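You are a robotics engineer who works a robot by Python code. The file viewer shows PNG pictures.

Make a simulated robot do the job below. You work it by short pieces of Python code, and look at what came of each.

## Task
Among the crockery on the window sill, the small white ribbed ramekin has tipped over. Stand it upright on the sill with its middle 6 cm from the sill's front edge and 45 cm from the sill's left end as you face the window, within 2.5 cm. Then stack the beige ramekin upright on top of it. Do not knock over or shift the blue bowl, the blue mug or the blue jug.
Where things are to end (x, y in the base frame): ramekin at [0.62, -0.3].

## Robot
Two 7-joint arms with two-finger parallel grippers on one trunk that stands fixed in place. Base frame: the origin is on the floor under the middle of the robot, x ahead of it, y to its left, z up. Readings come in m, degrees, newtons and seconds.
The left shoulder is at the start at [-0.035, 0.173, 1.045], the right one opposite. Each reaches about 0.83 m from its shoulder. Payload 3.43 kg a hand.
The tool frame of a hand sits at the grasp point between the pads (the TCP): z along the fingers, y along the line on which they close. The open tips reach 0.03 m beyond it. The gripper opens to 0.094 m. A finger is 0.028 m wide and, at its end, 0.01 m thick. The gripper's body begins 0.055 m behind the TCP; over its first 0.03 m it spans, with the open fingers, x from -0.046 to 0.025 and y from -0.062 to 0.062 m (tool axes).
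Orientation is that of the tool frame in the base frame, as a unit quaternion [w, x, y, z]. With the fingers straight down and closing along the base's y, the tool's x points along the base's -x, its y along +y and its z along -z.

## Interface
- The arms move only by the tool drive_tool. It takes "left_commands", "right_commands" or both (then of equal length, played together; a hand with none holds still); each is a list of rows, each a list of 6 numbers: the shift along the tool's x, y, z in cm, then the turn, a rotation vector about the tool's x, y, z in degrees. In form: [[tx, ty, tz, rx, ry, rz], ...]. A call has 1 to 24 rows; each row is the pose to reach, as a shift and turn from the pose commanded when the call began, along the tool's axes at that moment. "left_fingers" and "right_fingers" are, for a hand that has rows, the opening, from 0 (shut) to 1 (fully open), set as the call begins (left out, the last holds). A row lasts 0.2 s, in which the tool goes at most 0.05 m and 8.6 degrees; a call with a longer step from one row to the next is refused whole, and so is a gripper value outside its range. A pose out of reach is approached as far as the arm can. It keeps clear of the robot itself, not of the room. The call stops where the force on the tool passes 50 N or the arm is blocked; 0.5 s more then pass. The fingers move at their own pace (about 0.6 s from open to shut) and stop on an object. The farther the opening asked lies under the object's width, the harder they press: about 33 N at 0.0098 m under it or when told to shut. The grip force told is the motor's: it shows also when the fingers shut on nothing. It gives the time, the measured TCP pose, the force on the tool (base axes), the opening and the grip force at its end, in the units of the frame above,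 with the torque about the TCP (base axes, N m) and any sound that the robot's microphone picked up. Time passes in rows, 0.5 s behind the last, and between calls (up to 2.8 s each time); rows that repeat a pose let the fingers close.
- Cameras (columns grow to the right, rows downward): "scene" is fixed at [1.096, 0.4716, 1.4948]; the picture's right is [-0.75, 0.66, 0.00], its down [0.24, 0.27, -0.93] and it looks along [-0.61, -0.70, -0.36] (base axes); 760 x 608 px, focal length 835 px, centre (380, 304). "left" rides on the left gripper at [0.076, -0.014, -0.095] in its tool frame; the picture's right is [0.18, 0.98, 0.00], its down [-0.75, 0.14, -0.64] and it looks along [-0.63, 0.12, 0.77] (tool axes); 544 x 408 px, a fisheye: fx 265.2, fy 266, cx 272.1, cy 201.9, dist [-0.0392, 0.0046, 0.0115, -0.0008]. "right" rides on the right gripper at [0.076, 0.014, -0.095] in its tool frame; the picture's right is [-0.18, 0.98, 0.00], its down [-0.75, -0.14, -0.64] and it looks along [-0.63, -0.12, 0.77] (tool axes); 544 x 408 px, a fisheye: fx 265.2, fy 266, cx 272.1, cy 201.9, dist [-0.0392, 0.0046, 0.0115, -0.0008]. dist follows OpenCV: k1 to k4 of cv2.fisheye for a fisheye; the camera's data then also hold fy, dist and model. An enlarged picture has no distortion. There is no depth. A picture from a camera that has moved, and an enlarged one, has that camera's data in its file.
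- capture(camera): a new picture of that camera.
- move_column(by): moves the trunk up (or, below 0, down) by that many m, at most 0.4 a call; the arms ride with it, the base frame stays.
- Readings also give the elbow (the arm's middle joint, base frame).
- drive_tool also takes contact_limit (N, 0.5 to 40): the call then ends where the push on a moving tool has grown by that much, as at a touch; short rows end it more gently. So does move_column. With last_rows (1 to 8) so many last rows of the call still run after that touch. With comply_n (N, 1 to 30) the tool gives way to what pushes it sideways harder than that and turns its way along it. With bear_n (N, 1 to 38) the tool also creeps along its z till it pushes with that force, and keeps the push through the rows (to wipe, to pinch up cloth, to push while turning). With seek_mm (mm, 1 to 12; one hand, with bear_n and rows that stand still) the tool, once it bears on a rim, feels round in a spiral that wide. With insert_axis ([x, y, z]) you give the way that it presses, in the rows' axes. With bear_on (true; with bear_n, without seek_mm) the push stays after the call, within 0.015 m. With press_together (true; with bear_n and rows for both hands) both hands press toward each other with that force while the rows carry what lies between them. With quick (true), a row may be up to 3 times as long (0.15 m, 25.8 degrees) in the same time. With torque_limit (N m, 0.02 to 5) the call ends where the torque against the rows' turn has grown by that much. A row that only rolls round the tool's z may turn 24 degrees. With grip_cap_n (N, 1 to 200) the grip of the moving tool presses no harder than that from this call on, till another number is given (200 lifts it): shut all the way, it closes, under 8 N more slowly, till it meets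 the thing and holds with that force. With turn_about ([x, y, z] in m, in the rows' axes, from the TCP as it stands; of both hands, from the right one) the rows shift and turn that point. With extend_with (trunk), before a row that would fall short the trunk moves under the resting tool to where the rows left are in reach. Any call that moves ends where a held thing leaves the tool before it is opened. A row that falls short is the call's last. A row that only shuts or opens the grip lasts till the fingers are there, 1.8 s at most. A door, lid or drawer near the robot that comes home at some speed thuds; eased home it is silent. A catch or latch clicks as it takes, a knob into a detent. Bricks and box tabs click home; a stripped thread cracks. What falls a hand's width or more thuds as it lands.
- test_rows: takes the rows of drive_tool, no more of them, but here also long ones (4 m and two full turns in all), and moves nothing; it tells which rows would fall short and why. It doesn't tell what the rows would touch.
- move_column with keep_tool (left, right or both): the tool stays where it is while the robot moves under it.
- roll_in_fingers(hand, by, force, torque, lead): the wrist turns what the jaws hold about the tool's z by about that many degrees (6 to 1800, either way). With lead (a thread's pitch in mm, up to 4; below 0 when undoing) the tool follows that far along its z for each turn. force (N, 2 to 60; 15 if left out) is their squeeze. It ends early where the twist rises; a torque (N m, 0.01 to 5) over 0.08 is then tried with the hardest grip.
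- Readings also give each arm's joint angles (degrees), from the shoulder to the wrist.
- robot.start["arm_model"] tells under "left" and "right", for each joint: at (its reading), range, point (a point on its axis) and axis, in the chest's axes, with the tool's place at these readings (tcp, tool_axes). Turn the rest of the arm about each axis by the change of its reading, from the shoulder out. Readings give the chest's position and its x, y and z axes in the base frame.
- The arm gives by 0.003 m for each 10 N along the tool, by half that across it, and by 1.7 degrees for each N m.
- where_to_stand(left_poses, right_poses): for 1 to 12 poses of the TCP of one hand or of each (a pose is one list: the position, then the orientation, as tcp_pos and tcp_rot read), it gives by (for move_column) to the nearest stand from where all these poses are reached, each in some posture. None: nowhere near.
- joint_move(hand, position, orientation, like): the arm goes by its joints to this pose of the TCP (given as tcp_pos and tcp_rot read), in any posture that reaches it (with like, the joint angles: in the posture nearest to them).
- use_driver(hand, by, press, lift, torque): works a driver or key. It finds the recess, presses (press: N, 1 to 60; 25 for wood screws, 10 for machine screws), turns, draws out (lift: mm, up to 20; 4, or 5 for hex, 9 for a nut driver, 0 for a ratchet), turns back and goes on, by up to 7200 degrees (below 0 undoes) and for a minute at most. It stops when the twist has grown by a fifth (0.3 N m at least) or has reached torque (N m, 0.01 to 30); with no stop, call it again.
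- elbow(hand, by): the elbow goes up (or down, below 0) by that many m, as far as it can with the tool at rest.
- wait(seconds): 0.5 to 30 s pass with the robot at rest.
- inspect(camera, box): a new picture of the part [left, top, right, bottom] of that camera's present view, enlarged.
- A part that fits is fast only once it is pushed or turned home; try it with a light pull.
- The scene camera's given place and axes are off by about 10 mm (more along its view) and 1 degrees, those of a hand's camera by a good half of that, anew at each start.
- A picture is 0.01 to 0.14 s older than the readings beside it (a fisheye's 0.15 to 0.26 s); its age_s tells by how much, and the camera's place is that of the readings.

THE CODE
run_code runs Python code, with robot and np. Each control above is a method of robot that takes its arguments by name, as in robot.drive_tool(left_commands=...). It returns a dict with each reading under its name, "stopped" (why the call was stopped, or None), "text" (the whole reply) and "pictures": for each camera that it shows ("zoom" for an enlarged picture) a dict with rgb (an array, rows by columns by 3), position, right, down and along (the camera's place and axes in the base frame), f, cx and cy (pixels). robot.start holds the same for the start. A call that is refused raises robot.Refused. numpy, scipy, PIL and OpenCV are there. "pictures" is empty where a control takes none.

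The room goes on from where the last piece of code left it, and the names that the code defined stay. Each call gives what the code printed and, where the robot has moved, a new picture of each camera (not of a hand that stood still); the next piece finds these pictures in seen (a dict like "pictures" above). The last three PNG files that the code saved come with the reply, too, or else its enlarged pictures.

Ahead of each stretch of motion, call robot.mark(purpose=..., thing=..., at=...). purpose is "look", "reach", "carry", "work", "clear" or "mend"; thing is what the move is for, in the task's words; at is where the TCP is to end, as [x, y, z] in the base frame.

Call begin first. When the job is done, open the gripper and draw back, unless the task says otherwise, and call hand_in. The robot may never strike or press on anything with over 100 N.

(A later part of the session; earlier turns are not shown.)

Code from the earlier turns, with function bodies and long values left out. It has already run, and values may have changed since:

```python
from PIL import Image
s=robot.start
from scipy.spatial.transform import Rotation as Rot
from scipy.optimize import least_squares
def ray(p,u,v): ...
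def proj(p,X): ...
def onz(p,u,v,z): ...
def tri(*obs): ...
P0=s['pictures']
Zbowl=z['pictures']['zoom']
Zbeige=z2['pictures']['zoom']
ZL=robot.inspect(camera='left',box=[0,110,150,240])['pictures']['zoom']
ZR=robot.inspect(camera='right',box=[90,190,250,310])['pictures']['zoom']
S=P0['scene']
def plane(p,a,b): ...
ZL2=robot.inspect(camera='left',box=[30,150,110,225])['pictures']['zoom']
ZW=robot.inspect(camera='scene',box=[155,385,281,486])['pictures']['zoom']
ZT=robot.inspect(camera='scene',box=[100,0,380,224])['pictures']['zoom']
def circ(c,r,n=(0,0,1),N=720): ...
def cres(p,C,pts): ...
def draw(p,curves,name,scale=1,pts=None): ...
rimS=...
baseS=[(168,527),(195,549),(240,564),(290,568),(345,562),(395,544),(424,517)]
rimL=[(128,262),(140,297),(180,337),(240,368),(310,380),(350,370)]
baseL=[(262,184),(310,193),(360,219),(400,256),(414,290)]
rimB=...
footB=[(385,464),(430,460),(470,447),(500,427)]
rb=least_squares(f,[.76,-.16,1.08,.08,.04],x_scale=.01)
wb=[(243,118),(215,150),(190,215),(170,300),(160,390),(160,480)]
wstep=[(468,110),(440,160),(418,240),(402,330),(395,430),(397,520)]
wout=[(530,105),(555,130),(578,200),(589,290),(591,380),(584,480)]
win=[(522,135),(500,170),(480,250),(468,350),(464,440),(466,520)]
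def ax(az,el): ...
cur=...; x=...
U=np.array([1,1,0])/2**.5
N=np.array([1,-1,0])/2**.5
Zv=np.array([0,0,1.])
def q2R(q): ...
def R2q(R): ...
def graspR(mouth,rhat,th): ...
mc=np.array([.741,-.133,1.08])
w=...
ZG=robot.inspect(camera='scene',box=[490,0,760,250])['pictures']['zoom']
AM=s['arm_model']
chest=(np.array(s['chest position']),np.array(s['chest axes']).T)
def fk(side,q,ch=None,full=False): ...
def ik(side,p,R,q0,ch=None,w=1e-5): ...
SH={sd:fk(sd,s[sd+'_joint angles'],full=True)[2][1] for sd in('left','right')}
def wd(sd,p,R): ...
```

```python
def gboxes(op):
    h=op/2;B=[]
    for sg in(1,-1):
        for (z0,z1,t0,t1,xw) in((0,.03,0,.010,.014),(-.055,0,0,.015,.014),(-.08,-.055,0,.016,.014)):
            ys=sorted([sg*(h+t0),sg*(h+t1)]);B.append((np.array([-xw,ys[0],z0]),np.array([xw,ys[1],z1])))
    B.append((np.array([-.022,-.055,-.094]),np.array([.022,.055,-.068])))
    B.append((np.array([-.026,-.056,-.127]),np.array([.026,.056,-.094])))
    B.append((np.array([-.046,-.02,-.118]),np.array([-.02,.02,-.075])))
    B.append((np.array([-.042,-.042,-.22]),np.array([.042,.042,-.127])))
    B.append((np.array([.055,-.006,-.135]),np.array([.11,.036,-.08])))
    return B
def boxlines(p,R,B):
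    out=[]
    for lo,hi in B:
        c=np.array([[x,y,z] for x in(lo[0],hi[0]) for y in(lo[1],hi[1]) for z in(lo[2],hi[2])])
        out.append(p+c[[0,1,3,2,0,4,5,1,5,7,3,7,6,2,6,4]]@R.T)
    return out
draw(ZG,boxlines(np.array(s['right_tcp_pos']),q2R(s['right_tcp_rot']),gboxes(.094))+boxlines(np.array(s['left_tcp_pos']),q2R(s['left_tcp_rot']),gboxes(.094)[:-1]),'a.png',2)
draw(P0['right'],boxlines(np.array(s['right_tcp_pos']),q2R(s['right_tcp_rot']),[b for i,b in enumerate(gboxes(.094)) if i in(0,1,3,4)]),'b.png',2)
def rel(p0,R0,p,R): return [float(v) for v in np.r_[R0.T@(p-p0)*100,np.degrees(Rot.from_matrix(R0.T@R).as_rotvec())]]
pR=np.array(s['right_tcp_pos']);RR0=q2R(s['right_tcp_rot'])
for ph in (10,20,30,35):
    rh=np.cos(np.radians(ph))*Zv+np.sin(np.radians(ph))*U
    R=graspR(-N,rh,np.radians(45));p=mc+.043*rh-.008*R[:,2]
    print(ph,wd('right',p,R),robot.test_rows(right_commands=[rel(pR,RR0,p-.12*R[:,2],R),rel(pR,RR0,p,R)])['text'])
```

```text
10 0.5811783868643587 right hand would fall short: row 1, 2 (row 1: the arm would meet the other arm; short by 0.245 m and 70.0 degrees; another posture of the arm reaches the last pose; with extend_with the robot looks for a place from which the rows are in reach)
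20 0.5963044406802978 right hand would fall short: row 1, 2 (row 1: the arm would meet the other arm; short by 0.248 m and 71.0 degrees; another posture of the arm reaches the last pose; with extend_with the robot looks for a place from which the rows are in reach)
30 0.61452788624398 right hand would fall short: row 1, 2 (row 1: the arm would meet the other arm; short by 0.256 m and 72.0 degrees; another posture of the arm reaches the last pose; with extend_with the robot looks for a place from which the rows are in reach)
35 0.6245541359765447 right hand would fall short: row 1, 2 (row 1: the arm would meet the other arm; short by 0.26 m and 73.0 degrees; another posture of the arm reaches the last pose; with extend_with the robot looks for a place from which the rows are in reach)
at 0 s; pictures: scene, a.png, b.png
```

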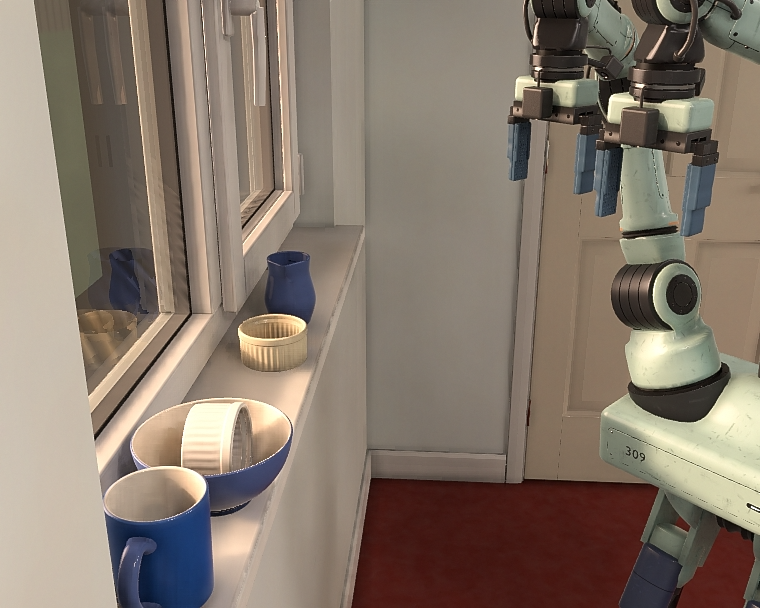

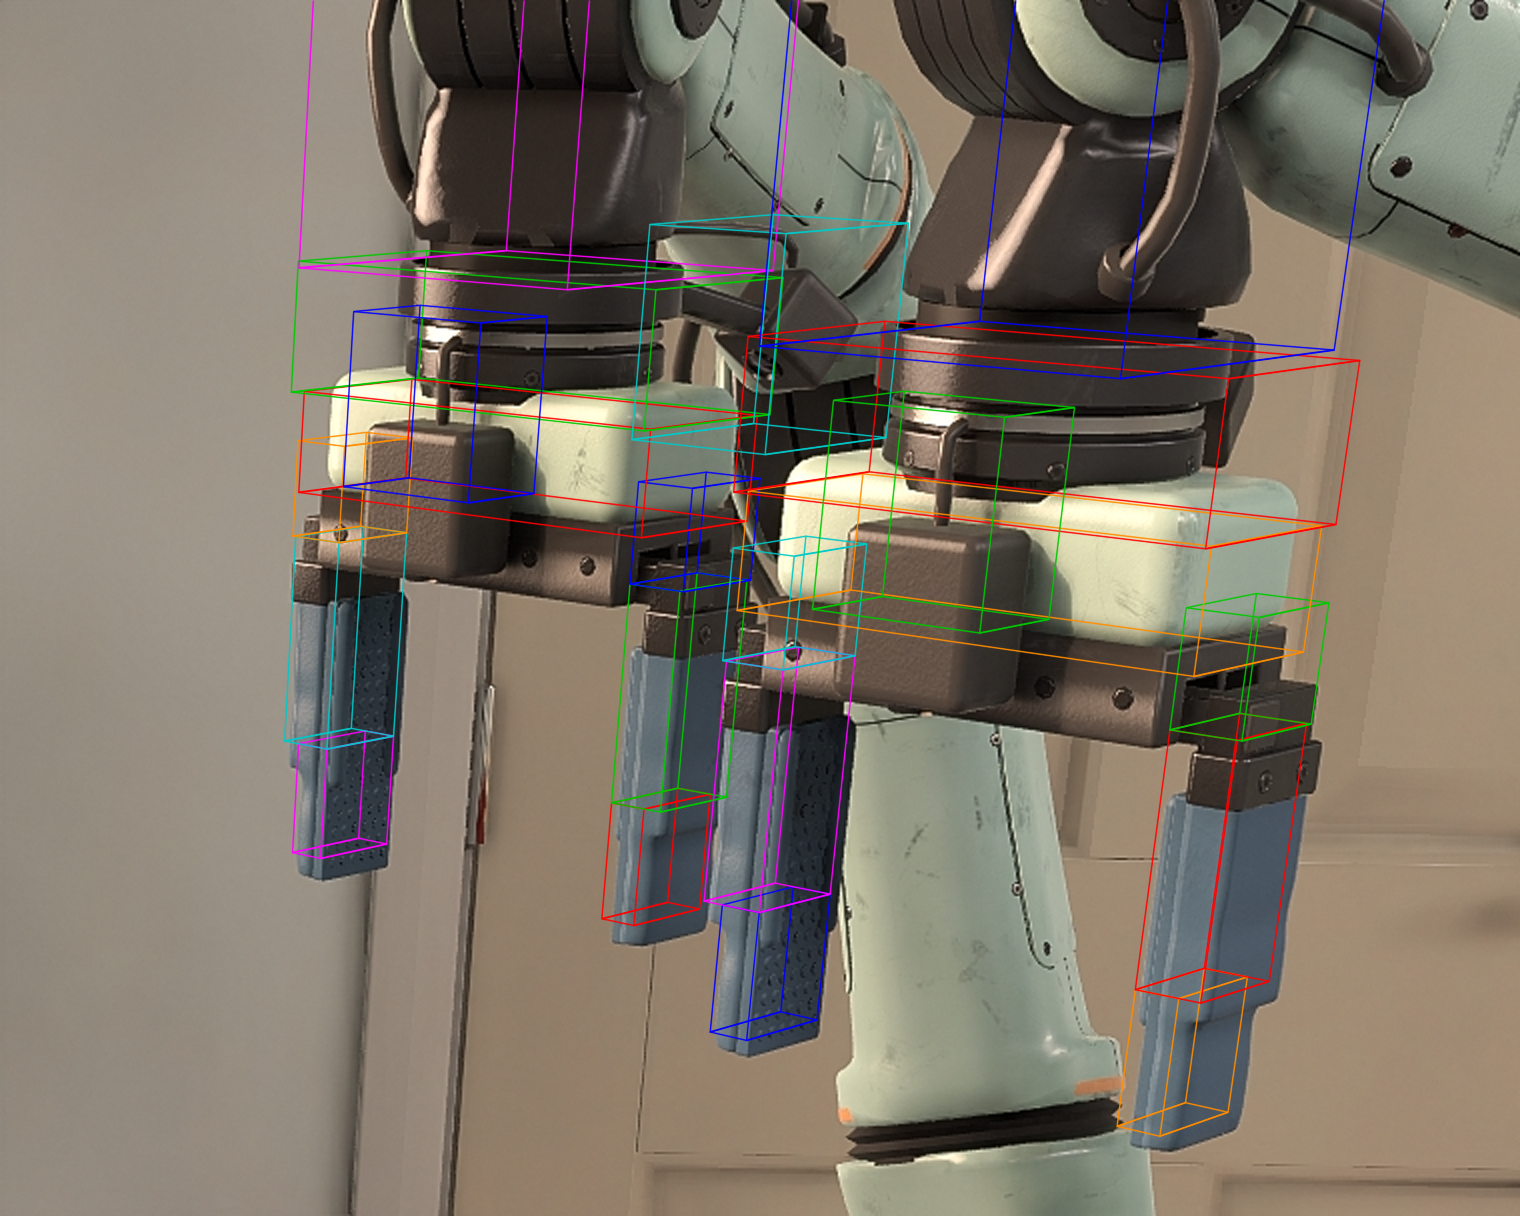

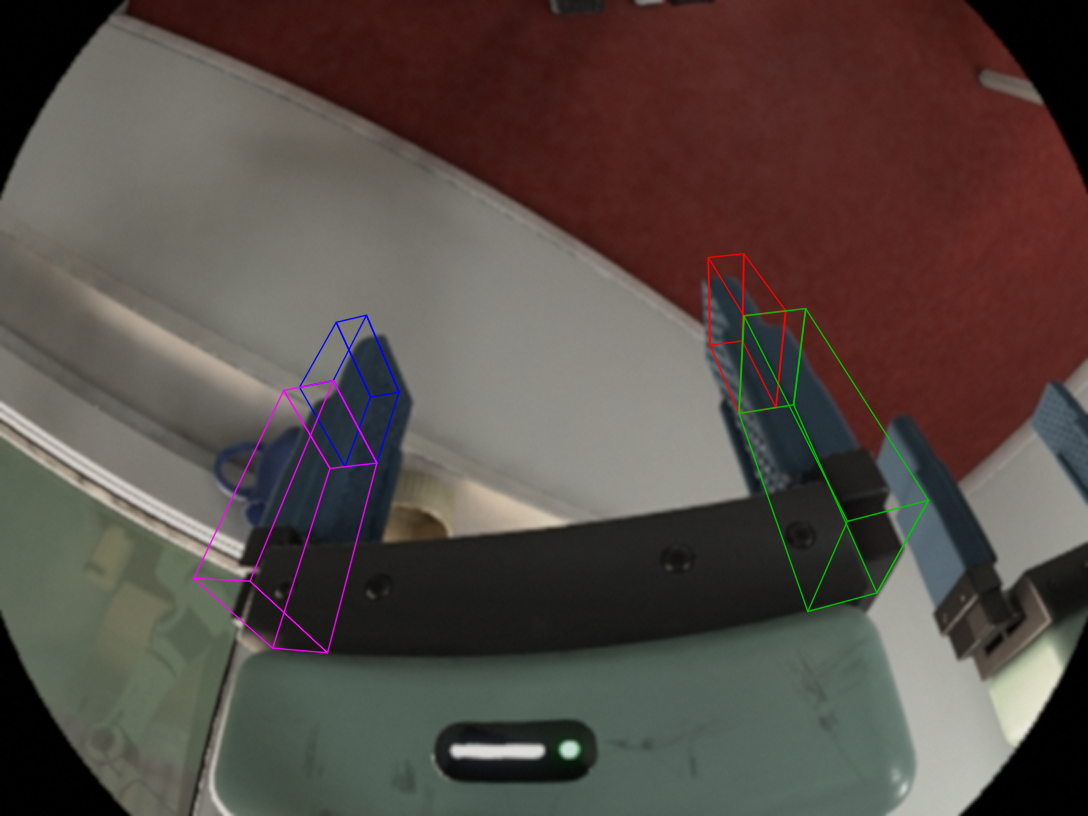

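```python
def gboxes(op):
    h=op/2;B=[]
    for sg in(1,-1):
        for (z0,z1,t0,t1,xw) in((0.003,.03,0,.010,.013),(-.04,0.003,0,.014,.014),(-.06,-.04,0,.015,.014)):
            ys=sorted([sg*(h+t0),sg*(h+t1)]);B.append((np.array([-xw,ys[0],z0]),np.array([xw,ys[1],z1])))
    B.append((np.array([-.022,-.05,-.076]),np.array([.022,.05,-.055])))
    B.append((np.array([-.026,-.051,-.107]),np.array([.026,.051,-.076])))
    B.append((np.array([-.046,-.02,-.10]),np.array([-.02,.02,-.06])))
    B.append((np.array([-.036,-.036,-.22]),np.array([.036,.036,-.107])))
    B.append((np.array([.055,-.006,-.135]),np.array([.105,.036,-.083])))
    return B
def clear(p,R,op,pts):
    L=(pts-p)@R;out=[]
    for lo,hi in gboxes(op):
        d=np.maximum(lo-L,L-hi);dd=np.linalg.norm(np.maximum(d,0),axis=1)+np.minimum(d.max(1),0);out.append(dd.min())
    return np.array(out)
def bowlpts(c,r=.075):
    return np.vstack([circ([c[0],c[1],c[2]-dz],rr,N=180) for dz,rr in((0,r),(0,r-.004),(.01,r-.002),(.01,r-.006),(.02,r-.005),(.02,r-.009),(.035,r-.014))])
def pinch(mc,mouth,rh,th,L,rad=.040):
    R=graspR(mouth,rh,th);t=np.cross(mouth,rh);w=.0125
    mid=(-w/np.cos(th)+L*np.sin(th)+w*np.cos(th))/2
    cross=mc+rad*rh-mid*t
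    return cross+(L-.03)*R[:,2],R
BP=bowlpts(rb.x[:3])
for ph in (0,10,20,30):
  for th in (30,40):
    rh=np.cos(np.radians(ph))*Zv+np.sin(np.radians(ph))*U
    p,R=pinch(mc,-N,rh,np.radians(th),.028)
    print(ph,th,p,round(wd('right',p,R),3),(clear(p,R,.026,BP)*1000).round())
from scipy.spatial.transform import RotationSpline
from scipy.interpolate import CubicSpline
def path(poses,step=.03,ang=6.5,nmin=2,ease=True):
    P=np.array([p for p,R in poses]);Rs=Rot.from_matrix([R for p,R in poses])
    seg=[max(np.linalg.norm(P[i+1]-P[i])/step,np.degrees((Rs[i].inv()*Rs[i+1]).magnitude())/ang,1e-3) for i in range(len(P)-1)]
    T=np.r_[0,np.cumsum(seg)];cs=CubicSpline(T,P,bc_type='natural');rs=RotationSpline(T,Rs)
    tt=np.linspace(0,T[-1],400);PP=cs(tt);RRr=rs(tt)
    ds=np.maximum(np.linalg.norm(np.diff(PP,axis=0),axis=1)/step,np.degrees((RRr[:-1].inv()*RRr[1:]).magnitude())/ang)
    Sx=np.r_[0,np.cumsum(ds)];n=max(nmin,int(np.ceil(Sx[-1])))
    ts=np.interp(np.linspace(0,Sx[-1],n+1)[1:],Sx,tt)
    return [(cs(t),rs(t).as_matrix()) for t in ts]
rh=np.cos(np.radians(20))*Zv+np.sin(np.radians(20))*U
pg,Rg=pinch(mc,-N,rh,np.radians(38),.028)
ppre=pg-.09*Rg[:,2]+np.array([0,0,.01])
Rmid=(Rot.from_matrix(RR0)*Rot.from_rotvec(.55*Rot.from_matrix(RR0.T@Rg).as_rotvec())).as_matrix()
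pmid=np.array([.50,-.20,1.19])
print(np.degrees(Rot.from_matrix(RR0.T@Rg).magnitude()),Rmid,ppre)
W=path([(pR,RR0),(pmid,Rmid),(ppre,Rg)],.035,7.5)+[(pg,Rg)]
print(len(W),robot.test_rows(right_commands=[rel(pR,RR0,*w) for w in W])['text'])
```

```text
0 30 [ 0.7354 -0.1362  1.12  ] 0.584 [32.  2.  1. 53. 42. 42.  7. 28. 22. 59. 41.]
0 40 [ 0.735  -0.1368  1.12  ] 0.573 [31.  2.  1. 52. 42. 42.  4. 25. 20. 56. 37.]
10 30 [ 0.7404 -0.1312  1.1205] 0.594 [31.  4.  3. 49. 43. 43.  6. 27. 23. 58. 40.]
10 40 [ 0.74   -0.1318  1.1206] 0.584 [30.  5.  5. 46. 44. 45.  3. 24. 22. 55. 36.]
20 30 [ 0.7453 -0.1262  1.1197] 0.606 [30.  5.  5. 40. 41. 43.  6. 27. 24. 59. 44.]
20 40 [ 0.745  -0.1268  1.12  ] 0.598 [29.  8.  8. 37. 42. 46.  3. 24. 25. 56. 41.]
30 30 [ 0.7501 -0.1214  1.1177] 0.62 [27.  6.  6. 30. 35. 42.  7. 28. 25. 60. 50.]
30 40 [ 0.7498 -0.122   1.1181] 0.615 [26. 10. 10. 27. 35. 46.  6. 26. 27. 60. 50.]
118.13205105149885 [[-0.6425 -0.4763  0.6002]
 [-0.7575  0.5131 -0.4037]
 [-0.1157 -0.714  -0.6905]] [ 0.658  -0.1134  1.1489]
17 every row is in reach
at 0 s; pictures: scene
```

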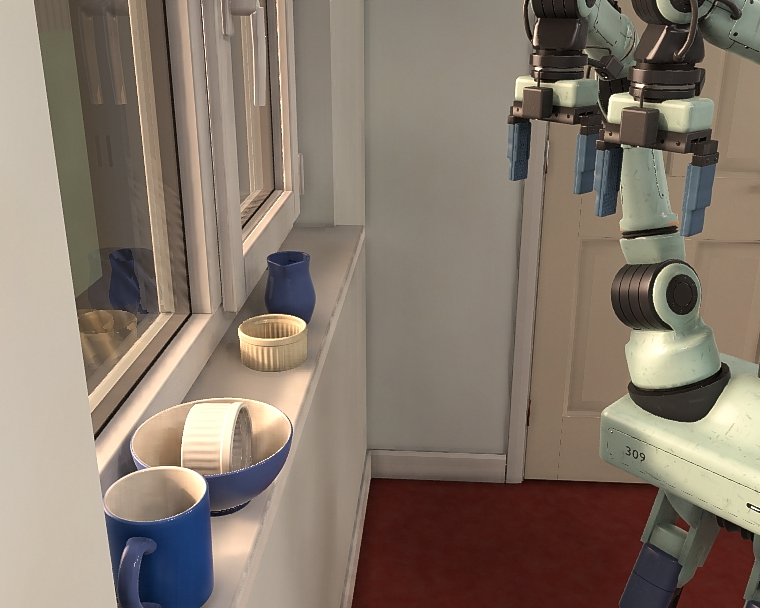

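```python
CR1=robot.inspect(camera='right',box=[110,150,250,290])['pictures']['zoom']
CR2=robot.inspect(camera='right',box=[320,125,460,265])['pictures']['zoom']
CS1=robot.inspect(camera='scene',box=[490,105,616,206])['pictures']['zoom']
CS2=robot.inspect(camera='scene',box=[590,140,722,245])['pictures']['zoom']
def up(p,k=2): return Image.fromarray(p['rgb']).resize((p['rgb'].shape[1]*k,p['rgb'].shape[0]*k),Image.LANCZOS)
def gam(a,g=.6): return (255*(a/255.)**g).astype(np.uint8)
Image.fromarray(gam(np.hstack([CR1['rgb'],CR2['rgb']]))).save('a.png')
Image.fromarray(np.hstack([CS1['rgb'],CS2['rgb']])).save('b.png')
```

```text
at 0 s; pictures: a.png, b.png
```

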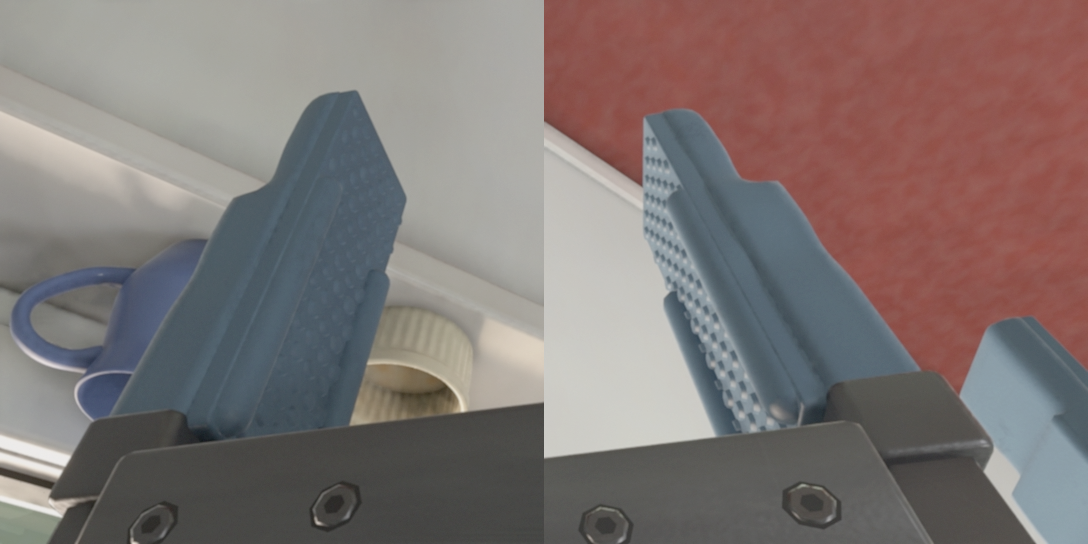

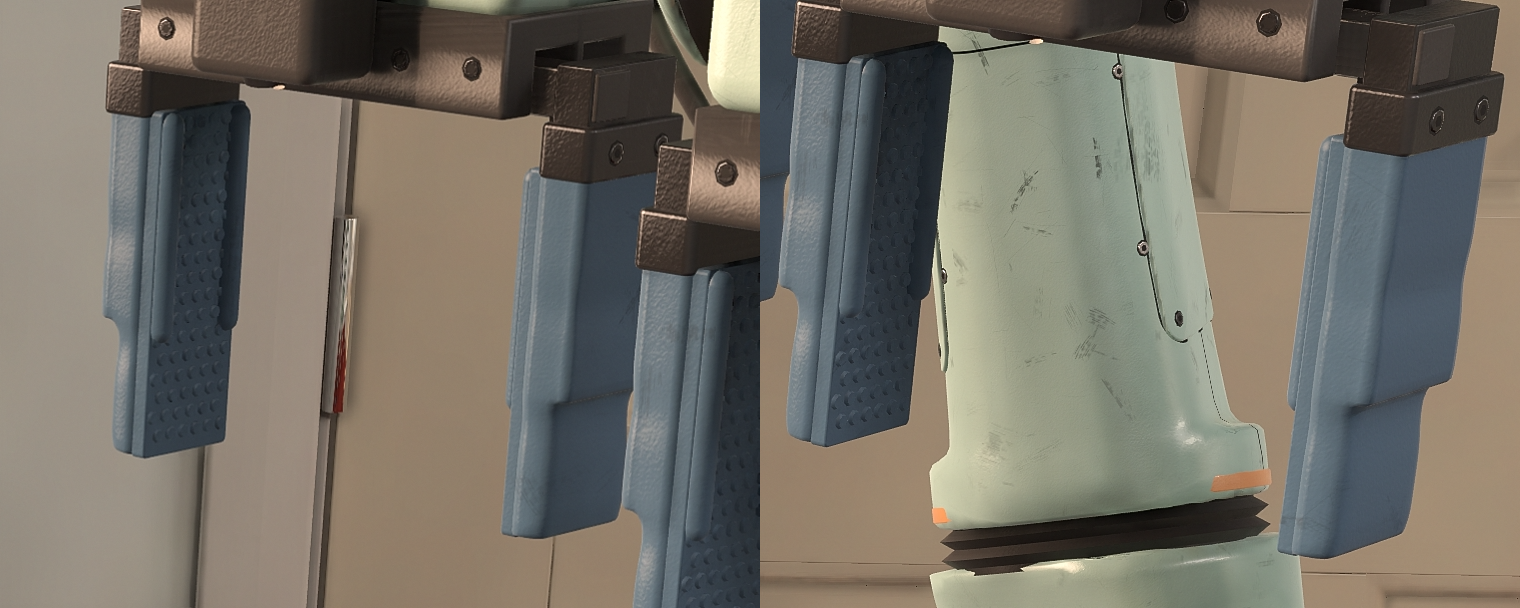

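```python
cmd=[pR.copy(),RR0.copy()];last=s
def meas(r=None):
    r=r or last;return np.array(r['right_tcp_pos']),q2R(r['right_tcp_rot'])
def go(W,fingers=None,**kw):
    global last
    rows=[rel(cmd[0],cmd[1],*w) for w in W]
    if fingers is not None: kw['right_fingers']=fingers
    r=robot.drive_tool(right_commands=rows,**kw);last=r
    p,R=meas(r)
    print('stopped',r['stopped'],'| pos',p,'err mm',(p-W[-1][0])*1000,'deg',np.degrees(Rot.from_matrix(R@W[-1][1].T).as_rotvec()))
    print({k:r[k] for k in r if k.startswith('right_') or k in('time','chest position')})
    if r['stopped']: cmd[0],cmd[1]=p,R;print(r['text'])
    else: cmd[0],cmd[1]=np.array(W[-1][0]),np.array(W[-1][1])
    return r
def test(W): return robot.test_rows(right_commands=[rel(cmd[0],cmd[1],*w) for w in W])['text']
def zoom(cam,box):
    p=robot.inspect(camera=cam,box=[int(b) for b in box])['pictures']['zoom'];p['cam']=cam;p['tcp']=meas();return p
Wfull=path([(pR,RR0),(pmid,Rmid),(ppre,Rg)],.035,7.5)
for i,w in enumerate(Wfull): print(i,w[0],w[1][:,2])
W=Wfull[:11]
robot.mark(purpose='reach',thing='white ramekin',at=[float(v) for v in pg])
r=go(W,fingers=.28)
```

```text
0 [ 0.2598 -0.1959  1.2707] [ 0.0525 -0.0748 -0.9958]
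1 [ 0.2923 -0.2     1.2593] [ 0.1111 -0.1446 -0.9832]
2 [ 0.3248 -0.2037  1.248 ] [ 0.1755 -0.2087 -0.9621]
3 [ 0.3572 -0.2066  1.2368] [ 0.2449 -0.2658 -0.9324]
4 [ 0.3889 -0.2084  1.2259] [ 0.3173 -0.3141 -0.8948]
5 [ 0.4197 -0.2088  1.2156] [ 0.3915 -0.3526 -0.85  ]
6 [ 0.4493 -0.2075  1.2059] [ 0.4661 -0.3807 -0.7986]
7 [ 0.4775 -0.2044  1.1969] [ 0.5399 -0.3979 -0.7417]
8 [ 0.5042 -0.199   1.1887] [ 0.6118 -0.4039 -0.6802]
9 [ 0.5293 -0.1912  1.1814] [ 0.6804 -0.3986 -0.6149]
10 [ 0.553  -0.1814  1.1748] [ 0.7446 -0.3822 -0.5472]
11 [ 0.5754 -0.1699  1.1689] [ 0.8034 -0.3549 -0.4781]
12 [ 0.5969 -0.157   1.1634] [ 0.8558 -0.3171 -0.4087]
13 [ 0.6177 -0.143   1.1584] [ 0.9009 -0.2695 -0.3402]
14 [ 0.638  -0.1284  1.1536] [ 0.9379 -0.2128 -0.2738]
15 [ 0.658  -0.1134  1.1489] [ 0.9663 -0.1481 -0.2106]
stopped None | pos [ 0.5537 -0.1814  1.1749] err mm [ 0.7387 -0.0114  0.0747] deg [-0.0158  0.1597 -0.4177]
{'time': 2.8, 'right_tcp_pos': [0.5537, -0.1814, 1.1749], 'right_tcp_rot': [0.254, -0.44, 0.762, -0.401], 'right_contact_force': [-0.3, 1.4, 1.2], 'right_moment': [0.03, 0.02, -0.01], 'right_grip_width': 0.0263, 'right_finger_force': 0.2, 'right_joint angles': [3.8, 23.6, 35.5, 85.5, -90.6, 63.4, -6.0], 'right_elbow': [0.1455, -0.2607, 1.2979], 'chest position': [-0.0654, 0.0006, 1.0482]}
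at 3 s; pictures: scene, right
```

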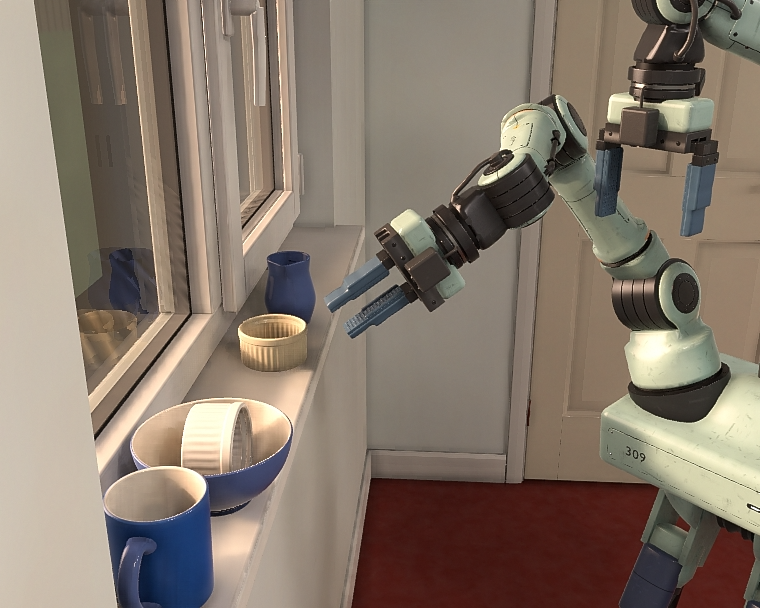

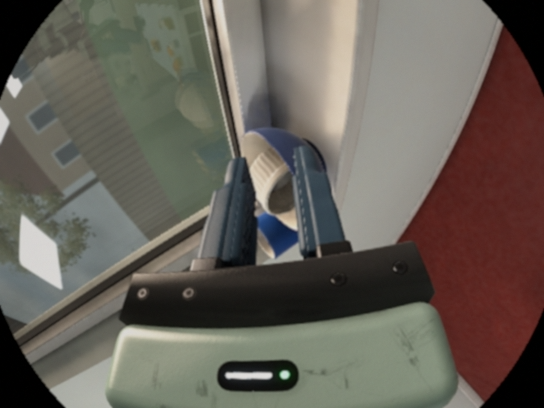

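```python
V1=dict(seen);T1=meas()
A1=zoom('right',[220,115,340,235]); A1s=zoom('scene',[310,250,436,351]); A1w=zoom('right',[190,0,390,200])
up(A1).save('a.png');up(A1s,1).save('b.png');up(A1w).save('c.png')
print({k:v for k,v in A1.items() if k!='rgb'})
```

```text
{'position': array([ 0.439 , -0.2063,  1.2091]), 'right': array([-0.3706,  0.4467, -0.8143]), 'down': array([-0.0491,  0.8661,  0.4974]), 'along': array([ 0.9275,  0.2244, -0.2991]), 'f': 1128.6, 'cx': 234.5, 'cy': 396.8, 'age_s': 0.247, 'cam': 'right', 'tcp': (array([ 0.5537, -0.1814,  1.1749]), array([[-0.4835, -0.4671,  0.7403],
       [-0.8747,  0.2909, -0.3878],
       [-0.0342, -0.835 , -0.5492]]))}
at 3 s; pictures: a.png, b.png, c.png
```

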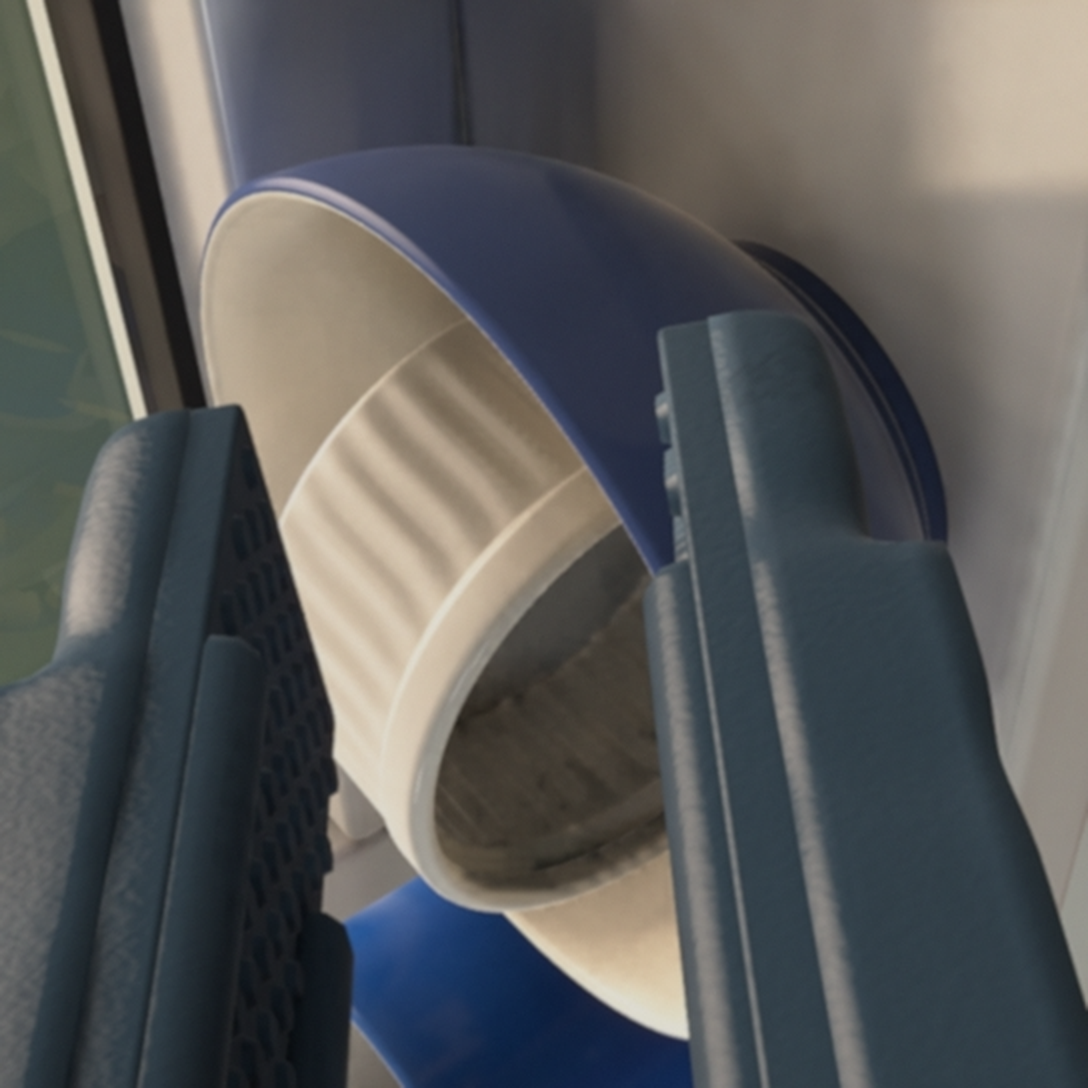

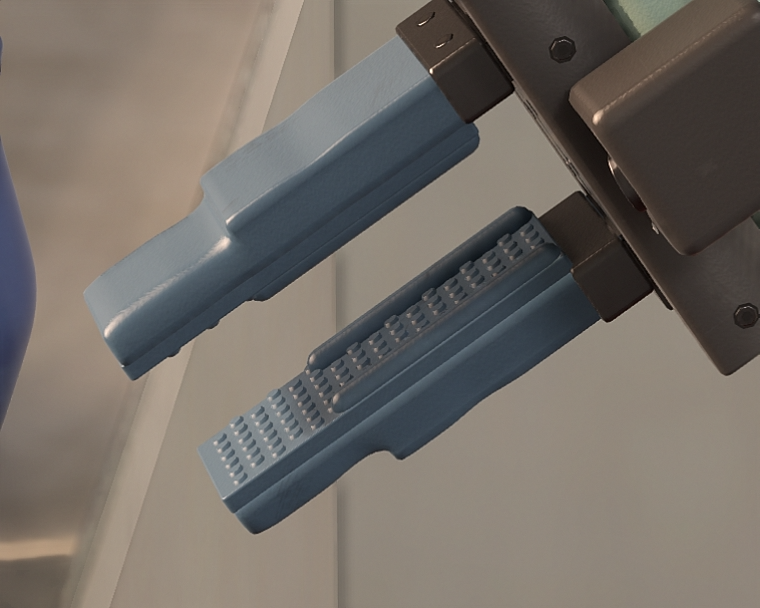

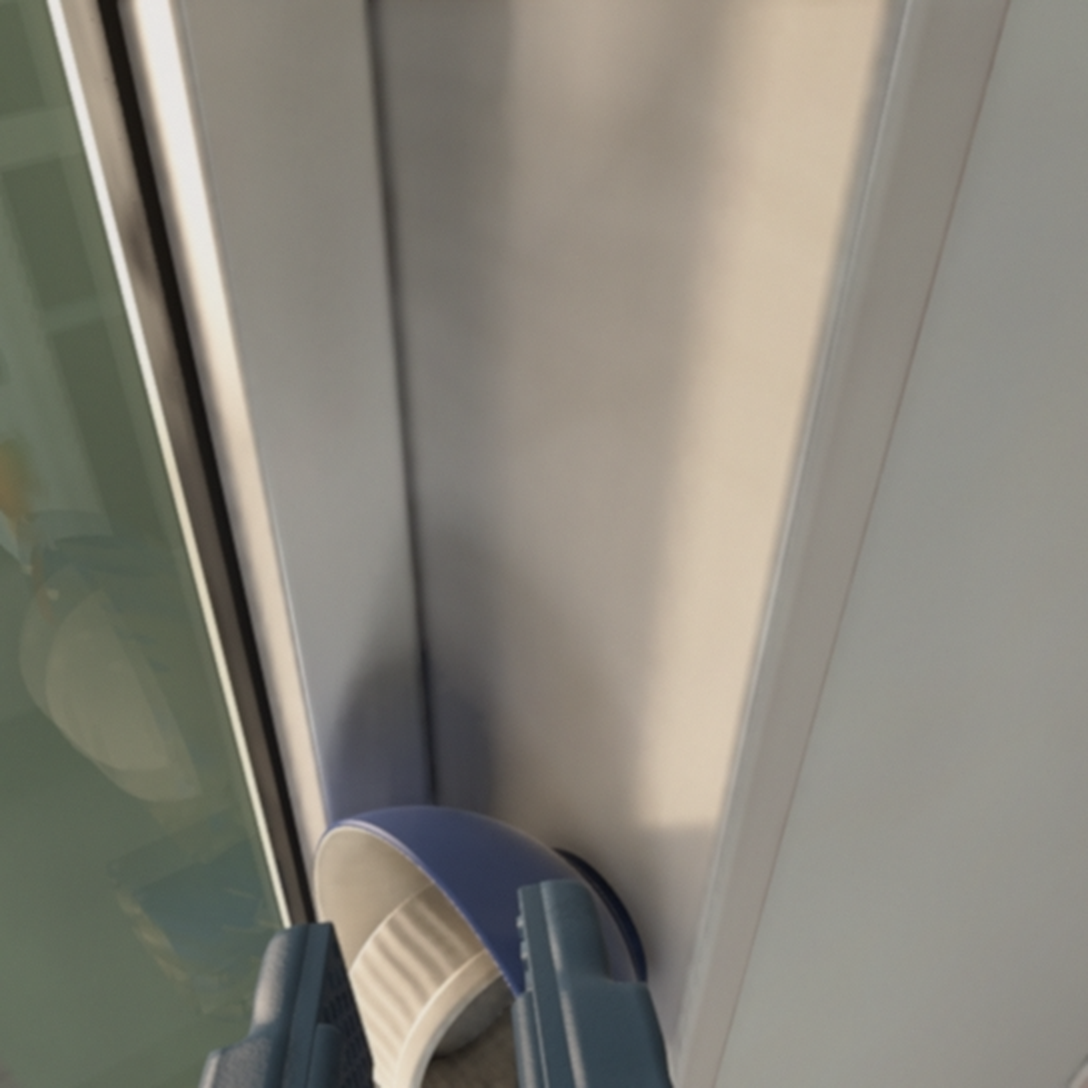

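```python
T0=(pR,RR0);TL=(np.array(s['left_tcp_pos']),q2R(s['left_tcp_rot']))
for p in (Zbowl,Zbeige,ZW,ZT,ZG,CS1,CS2,S): p['cam']='scene'
for p in (ZL,ZL2,P0['left']): p['cam']='left'
for p in (ZR,CR1,CR2,P0['right']): p['cam']='right'
def h(pts,k=2): return [((u+.5)/k-.5,(v+.5)/k-.5) for u,v in pts]
PAR=dict(scene=np.zeros(6),right=np.zeros(6),left=np.zeros(6),fing=np.array([.012,.03,0.0]),
 bowl=np.array([.757,-.16,1.091,.075,.0366]),sill=np.array([1.022,.741,np.radians(45)]),
 white=np.array([.741,-.133,1.08,np.radians(135),0.03]),wsh=np.array([.0458,.045,.0443,.0092,.042]),
 beige=np.array([.534,-.388,.046,.0458,.043]))
PRI=dict(scene=(np.zeros(6),[.007,.007,.012,.012,.012,.012]),right=(np.zeros(6),[.004]*3+[.007]*3),left=(np.zeros(6),[.004]*3+[.007]*3),fing=(np.array([.012,.03,0]),[.002,.001,.001]))
def cc(p,P=None):
    P=P or PAR;e=P[p['cam']];M=np.stack([p['right'],p['down'],p['along']],1);M2=M@Rot.from_rotvec(e[3:]).as_matrix()
    q=dict(p);q['position']=np.array(p['position'])+M@e[:3];q['right'],q['down'],q['along']=M2.T;return q
OBS=[]
def o_f(p,T,op,sx,sy,uv,sig=2.):
    def f(P):
        w,zt,dy=P['fing'];X=T[0]+T[1]@np.array([sx*w,sy*(op/2+dy),zt]);return (proj(cc(p,P),X)[0]-uv)/sig
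    OBS.append(('f',f))
def o_c(name,p,fn,pts,sig=2.): OBS.append((name,lambda P:cres(cc(p,P),fn(P),pts)/sig))
o_f(CR1,T0,.0942,1,-1,(357,91));o_f(CR1,T0,.0942,-1,-1,(406,197));o_f(CR2,T0,.0942,1,1,(100,116));o_f(CR2,T0,.0942,-1,1,(100,232),3)
o_f(A1,T1,.0263,1,-1,(120,202));o_f(A1,T1,.0263,-1,-1,(167,361),3);o_f(A1,T1,.0263,1,1,(329,165))
o_f(CS1,T0,.0942,-1,-1,(143,458),3);o_f(CS1,T0,.0942,1,-1,(225,441),3);o_f(CS1,T0,.0942,-1,1,(503,534),3)
o_f(CS2,TL,.0942,-1,-1,(67,447),3);o_f(CS2,TL,.0942,1,-1,(149,424),3);o_f(CS2,TL,.0942,-1,1,(518,551),3)
o_f(A1s,T1,.0263,-1,-1,(134,380),3);o_f(A1s,T1,.0263,1,1,(198,448),3);o_f(A1s,T1,.0263,-1,1,(224,500),3)
NC=120
c_brim=lambda P:circ(P['bowl'][:3],P['bowl'][3],N=NC)
c_bfoot=lambda P:circ([*P['bowl'][:2],P['sill'][0]+.001],P['bowl'][4],N=NC)
def ramc(pose,sh,i):
    c=pose[:3];a=ax(pose[3],pose[4]);R,H,rb_,hs,ri=sh
    return circ(*[(c-a*H,rb_),(c-a*hs,R),(c-a*.002,R),(c,ri)][i],a,N=NC)
cw=lambda i:(lambda P:ramc(P['white'],P['wsh'],i))
def c_back(P):
    z_,n_,a=P['sill'];u=ax(a,0);c=N*n_+U*.2+Zv*z_;return np.array([c+u*t for t in(-.8,-.3,0,.3)])
c_back2=lambda P:c_back(P)[1:]
c_gr=lambda P:circ([*P['beige'][:2],P['sill'][0]+P['beige'][2]],P['beige'][3],N=NC)
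c_gb=lambda P:circ([*P['beige'][:2],P['sill'][0]+.002],P['beige'][4],N=NC)
o_c('brimS',Zbowl,c_brim,rimB,3);o_c('bfootS',Zbowl,c_bfoot,footB,3)
o_c('brimA',A1,c_brim,h([(270,185),(350,212),(430,276),(500,349),(570,437),(630,532),(202,280),(210,390),(520,925),(580,985),(660,1032)]),3)
o_c('bfootA',A1,c_bfoot,h([(760,245),(820,280),(880,345),(925,420),(945,500)]),3)
for i,pts in enumerate((wb,wstep,wout,win)): o_c('wS%d'%i,ZW,cw(i),pts,4)
for i,pts in enumerate(([(465,322),(420,348),(360,400),(310,465),(283,515)],[(585,467),(520,515),(460,580),(410,665),(385,745)],[(420,875),(470,907),(530,907),(600,883),(660,852)],[(620,525),(560,575),(500,645),(455,720),(435,800)])): o_c('wA%d'%i,A1,cw(i),h(pts),2.5)
o_c('backA',A1w,c_back2,h([(372,10),(435,800)]));o_c('backS',Zbeige,c_back,[(0,572),(355,10)],4);o_c('backS2',Zbowl,c_back,[(285,108)],3);o_c('backL',ZL2,c_back2,[(0,188),(450,445)],3)
o_c('gS',Zbeige,c_gr,rimS,4);o_c('gbS',Zbeige,c_gb,baseS,4);o_c('gL',ZL2,c_gr,rimL,3);o_c('gbL',ZL2,c_gb,baseL,3)
o_c('gbR',CR1,c_gb,[(385,310),(410,306),(440,315),(465,334)],2)
def solve(keys=None):
    keys=keys or list(PAR);sz=[len(PAR[k]) for k in keys]
    def un(x):
        P=dict(PAR);i=0
        for k,n in zip(keys,sz): P[k]=x[i:i+n];i+=n
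        return P
    def f(x):
        P=un(x);return np.concatenate([o(P) for n,o in OBS]+[(P[k]-m)/np.array(sg) for k,(m,sg) in PRI.items()])
    r=least_squares(f,np.concatenate([PAR[k] for k in keys]),x_scale=.01,loss='soft_l1',max_nfev=25)
    PAR.update(un(r.x));sd=un(np.sqrt(np.diag(np.linalg.pinv(r.jac.T@r.jac))))
    for k in keys: print(k,PAR[k],'+-',sd[k])
    print([(n,round(float(np.abs(o(PAR)).max()),1)) for n,o in OBS])
import time;t0=time.time();solve();print(time.time()-t0,np.degrees(PAR['white'][3:]))
```

```text
scene [-0.0008 -0.0008 -0.0002  0.0022 -0.0008 -0.0006] +- [0.0041 0.0032 0.0035 0.0034 0.0036 0.0032]
right [-0.0039 -0.0049 -0.0054  0.0018 -0.0002  0.0001] +- [0.0009 0.0015 0.0018 0.0039 0.0045 0.0031]
left [-0.0007  0.0011 -0.0005 -0.0004 -0.0005 -0.0006] +- [0.0033 0.0031 0.0034 0.0056 0.0052 0.0056]
fing [0.0133 0.0328 0.0004] +- [0.0002 0.0018 0.0004]
bowl [ 0.7601 -0.1575  1.0963  0.0739  0.0336] +- [0.0025 0.0011 0.0015 0.0005 0.0015]
sill [1.0255 0.7403 0.7855] +- [0.002  0.0018 0.0074]
white [ 0.7393 -0.1375  1.0784  2.3558  0.0301] +- [0.0024 0.001  0.002  0.0062 0.0117]
wsh [0.0458 0.0463 0.0439 0.0099 0.0434] +- [0.001  0.0008 0.0015 0.0006 0.0011]
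beige [ 0.5348 -0.3883  0.0465  0.0455  0.0436] +- [0.0021 0.002  0.001  0.0006 0.0012]
[('f', 2.6), ('f', 0.6), ('f', 9.4), ('f', 4.9), ('f', 2.3), ('f', 1.8), ('f', 2.4), ('f', 1.7), ('f', 0.6), ('f', 1.0), ('f', 2.5), ('f', 2.4), ('f', 2.6), ('f', 3.6), ('f', 5.3), ('f', 5.9), ('brimS', 2.7), ('bfootS', 1.1), ('brimA', 1.4), ('bfootA', 0.9), ('wS0', 0.7), ('wS1', 0.9), ('wS2', 1.1), ('wS3', 0.5), ('wA0', 1.2), ('wA1', 1.3), ('wA2', 0.6), ('wA3', 1.6), ('backA', 6.1), ('backS', 1.1), ('backS2', 1.3), ('backL', 0.6), ('gS', 1.0), ('gbS', 0.7), ('gL', 0.6), ('gbL', 0.6), ('gbR', 1.3)]
3.782451868057251 [134.9787   1.7272]
at 3 s; pictures: none, as the robot has not moved
```

```python
for p,T in((P0['right'],T0),(CR1,T0),(CR2,T0),(V1['right'],T1),(A1,T1),(r['pictures']['right'],T1),(P0['left'],TL)):
    M=np.stack([p['right'],p['down'],p['along']],1)
    print(T[1].T@(p['position']-T[0]),(T[1].T@M).T.ravel())
for n,o in OBS:
    if n in('f','backA'): print(n,o(PAR))
print(fk('right',r['right_joint angles'],(np.array(r['chest position']),np.array(r['chest axes']).T)))
print({k:v for k,v in CR1.items() if k in('f','cx','cy','fy')},{k:v for k,v in CR2.items() if k in('f','cx','cy','fy')})
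```

```text
Traceback (most recent call last):
  File "code15", line 2, in <module>
    for p,T in((P0['right'],T0),(CR1,T0),(CR2,T0),(V1['right'],T1),(A1,T1),(r['pictures']['right'],T1),(P0['left'],TL)):
                                                                            ~~~~~~~~~~~~~^^^^^^^^^
KeyError: 'right'
at 3 s; pictures: none, as the robot has not moved
```

```python
for p,T in((P0['right'],T0),(CR1,T0),(CR2,T0),(V1['right'],T1),(A1,T1),(P0['left'],TL)):
    M=np.stack([p['right'],p['down'],p['along']],1)
    print(T[1].T@(p['position']-T[0]),(T[1].T@M).T.ravel())
for n,o in OBS:
    if n in('f','backA'): print(n,o(PAR))
print(fk('right',last['right_joint angles'],(np.array(last['chest position']),np.array(last['chest axes']).T)))
print({k:v for k,v in CR1.items() if k in('f','cx','cy','fy')},{k:v for k,v in CR2.items() if k in('f','cx','cy','fy')})
c_=robot.capture(camera='right');print(c_['text'],c_.keys())
```

```text
[ 0.0746  0.015  -0.0935] [-0.1841  0.9829 -0.0011 -0.7531 -0.1416 -0.6425 -0.6317 -0.1174  0.7663]
[ 0.0746  0.015  -0.0935] [-0.1841  0.9829 -0.0011 -0.7531 -0.1416 -0.6425 -0.6317 -0.1174  0.7663]
[ 0.0746  0.015  -0.0935] [-0.1841  0.9829 -0.0011 -0.7531 -0.1416 -0.6425 -0.6317 -0.1174  0.7663]
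[ 0.0761  0.0178 -0.094 ] [-0.1836  0.983  -0.0004 -0.7508 -0.1405 -0.6454 -0.6345 -0.1182  0.7639]
[ 0.0761  0.0178 -0.094 ] [-0.1836  0.983  -0.0004 -0.7508 -0.1405 -0.6454 -0.6345 -0.1182  0.7639]
[ 0.0763 -0.0145 -0.0955] [ 0.1828  0.9832  0.0011 -0.7543  0.1411 -0.6413 -0.6306  0.1164  0.7673]
f [ 0.1016 -2.5901]
f [ 0.5608 -0.4278]
f [ 9.4364 -1.6359]
f [ 4.9184 -0.9214]
f [-2.3021  0.4376]
f [-1.8309  0.0787]
f [-2.3928  1.6101]
f [ 1.6753 -0.5733]
f [ 0.1376 -0.6186]
f [-0.9973 -0.437 ]
f [0.6371 2.479 ]
f [-0.4488  2.4304]
f [-1.9155  2.562 ]
f [ 1.2216 -3.6029]
f [ 0.1439 -5.2856]
f [-0.2056 -5.9104]
backA [-6.1376 -1.8828]
(array([ 0.5528, -0.18  ,  1.1748]), array([[-0.479 , -0.4678,  0.7429],
       [-0.8772,  0.2881, -0.3842],
       [-0.0344, -0.8356, -0.5484]]))
{'f': 814.5, 'cx': 611.9, 'cy': 200.4} {'f': 741.1, 'cx': -135.7, 'cy': 298.4}
taken dict_keys(['stopped', 'text', 'taken', 'pictures'])
at 3 s; pictures: none, as the robot has not moved
```

```python
def mount(sg):
    a=np.radians(10.57)*sg;e=np.radians(40)
    rt=np.array([-np.sin(a),np.cos(a),0]);al=np.array([-np.sin(e)*np.cos(a),-np.sin(e)*np.sin(a),np.cos(e)])
    return np.array([.076,.0142*sg,-.095]),np.stack([rt,np.cross(al,rt),al],1)
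def tcam(p,sg=1):
    m,Mm=mount(sg);M=np.stack([p['right'],p['down'],p['along']],1);R=Rot.from_matrix(M@Mm.T).as_matrix()
    return np.array(p['position'])-R@m,R
T0c,T1c,TLc=tcam(CR1),tcam(A1),tcam(ZL,-1)
for a,b in((T0c,T0),(T1c,T1),(TLc,TL)): print((a[0]-b[0])*1000)
OBS=[o for o in OBS if o[0]!='f']
o_f(CR1,T0c,.0942,1,-1,(357,91));o_f(CR1,T0c,.0942,-1,-1,(406,197));o_f(CR2,T0c,.0942,1,1,(100,116));o_f(CR2,T0c,.0942,-1,1,(100,232),3)
o_f(A1,T1c,.0263,1,-1,(120,202));o_f(A1,T1c,.0263,-1,-1,(167,361),3);o_f(A1,T1c,.0263,1,1,(329,165))
o_f(CS1,T0c,.0942,-1,-1,(143,458),3);o_f(CS1,T0c,.0942,1,-1,(225,441),3);o_f(CS1,T0c,.0942,-1,1,(503,534),3)
o_f(CS2,TLc,.0942,-1,-1,(67,447),3);o_f(CS2,TLc,.0942,1,-1,(149,424),3);o_f(CS2,TLc,.0942,-1,1,(518,551),3)
o_f(A1s,T1c,.0263,-1,-1,(134,380),3);o_f(A1s,T1c,.0263,1,1,(198,448),3);o_f(A1s,T1c,.0263,-1,1,(224,500),3)
solve();print(np.degrees(PAR['white'][3:]))
```

```text
[ 1.375   0.8614 -1.5291]
[-1.0133  0.9779 -3.3276]
[-0.4847 -0.5312  0.3479]
scene [-0.0004 -0.0003  0.0007  0.0018 -0.0009 -0.0007] +- [0.0036 0.0021 0.0032 0.0027 0.0034 0.0029]
right [-0.0022 -0.0051 -0.0058  0.0018 -0.0005  0.0001] +- [0.0007 0.0014 0.0015 0.002  0.0032 0.0027]
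left [-0.0006  0.0011 -0.0003 -0.0004 -0.0004 -0.0005] +- [0.0032 0.0031 0.0033 0.0056 0.005  0.0055]
fing [0.0132 0.0327 0.0008] +- [0.0003 0.0021 0.0004]
bowl [ 0.7595 -0.1574  1.0953  0.074   0.0339] +- [0.002  0.001  0.0011 0.0005 0.0016]
sill [1.0249 0.7401 0.7854] +- [0.0019 0.0026 0.008 ]
white [ 0.7391 -0.137   1.0776  2.3557  0.0301] +- [0.0021 0.0009 0.0015 0.006  0.0115]
wsh [0.0457 0.0463 0.0436 0.0098 0.0433] +- [0.0009 0.0008 0.0014 0.0006 0.001 ]
beige [ 0.5349 -0.3882  0.0463  0.0456  0.0437] +- [0.0016 0.0022 0.0011 0.0006 0.0012]
[('brimS', 2.4), ('bfootS', 1.0), ('brimA', 1.7), ('bfootA', 0.5), ('wS0', 1.0), ('wS1', 0.7), ('wS2', 1.1), ('wS3', 0.7), ('wA0', 1.1), ('wA1', 2.1), ('wA2', 0.8), ('wA3', 2.4), ('backA', 4.9), ('backS', 1.3), ('backS2', 0.9), ('backL', 0.5), ('gS', 1.0), ('gbS', 0.5), ('gL', 0.8), ('gbL', 0.4), ('gbR', 1.7), ('f', 1.2), ('f', 0.4), ('f', 6.9), ('f', 3.4), ('f', 3.5), ('f', 1.5), ('f', 6.0), ('f', 0.6), ('f', 0.9), ('f', 1.0), ('f', 0.5), ('f', 1.2), ('f', 1.6), ('f', 3.2), ('f', 2.7), ('f', 2.5)]
[134.9736   1.7274]
at 3 s; pictures: none, as the robot has not moved
```

```python
for p,T,uv in((CR1,T0c,(357,91)),(CR1,T0c,(406,197)),(CR2,T0c,(100,116)),(CR2,T0c,(100,232)),(A1,T1c,(120,202)),(A1,T1c,(167,361)),(A1,T1c,(329,165))):
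    out=[]
    for q in(p,cc(p)):
        o,d=ray(q,*uv);o=T[1].T@(o-T[0]);d=T[1].T@d;out.append((o+d*(.03-o[2])/d[2])*1000)
    print(out)
for n,o in OBS:
    if n in('f','backA'): print(n,o(PAR))
draw(cc(A1),[c_brim(PAR),c_bfoot(PAR)]+[cw(i)(PAR) for i in range(4)]+[c_back2(PAR)],'a.png',2)
draw(cc(A1s),boxlines(*T1c,gboxes(.0263)[:9]),'b.png',1)
```

```text
[array([  6.5903, -45.4337,  30.    ]), array([ 14.2106, -46.6395,  30.    ])]
[array([-18.6939, -45.2791,  30.    ]), array([-11.2378, -46.4716,  30.    ])]
[array([ 7.7118, 45.2139, 30.    ]), array([15.3029, 44.7215, 30.    ])]
[array([-18.5192,  45.6663,  30.    ]), array([-11.0998,  45.1556,  30.    ])]
[array([  7.1099, -13.3606,  30.    ]), array([ 14.7204, -14.3148,  30.    ])]
[array([-18.8989, -13.1734,  30.    ]), array([-11.4578, -14.1257,  30.    ])]
[array([ 7.4336, 13.2646, 30.    ]), array([15.0355, 12.5201, 30.    ])]
backA [-4.9382 -1.2201]
f [-0.5768 -1.1621]
f [-0.4393  0.0423]
f [6.9134 0.3382]
f [ 3.4178 -0.3172]
f [ 3.4609 -0.4993]
f [ 1.5273 -0.6368]
f [6.0236 0.2286]
f [0.6242 0.4437]
f [-0.862   0.3705]
f [-0.9616  0.8059]
f [-0.1902 -0.4678]
f [-1.2483 -0.5379]
f [-1.5873  0.0258]
f [ 3.1658 -0.0053]
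f [ 2.6824 -0.6705]
f [ 2.5198 -1.2757]
at 3 s; pictures: a.png, b.png
```

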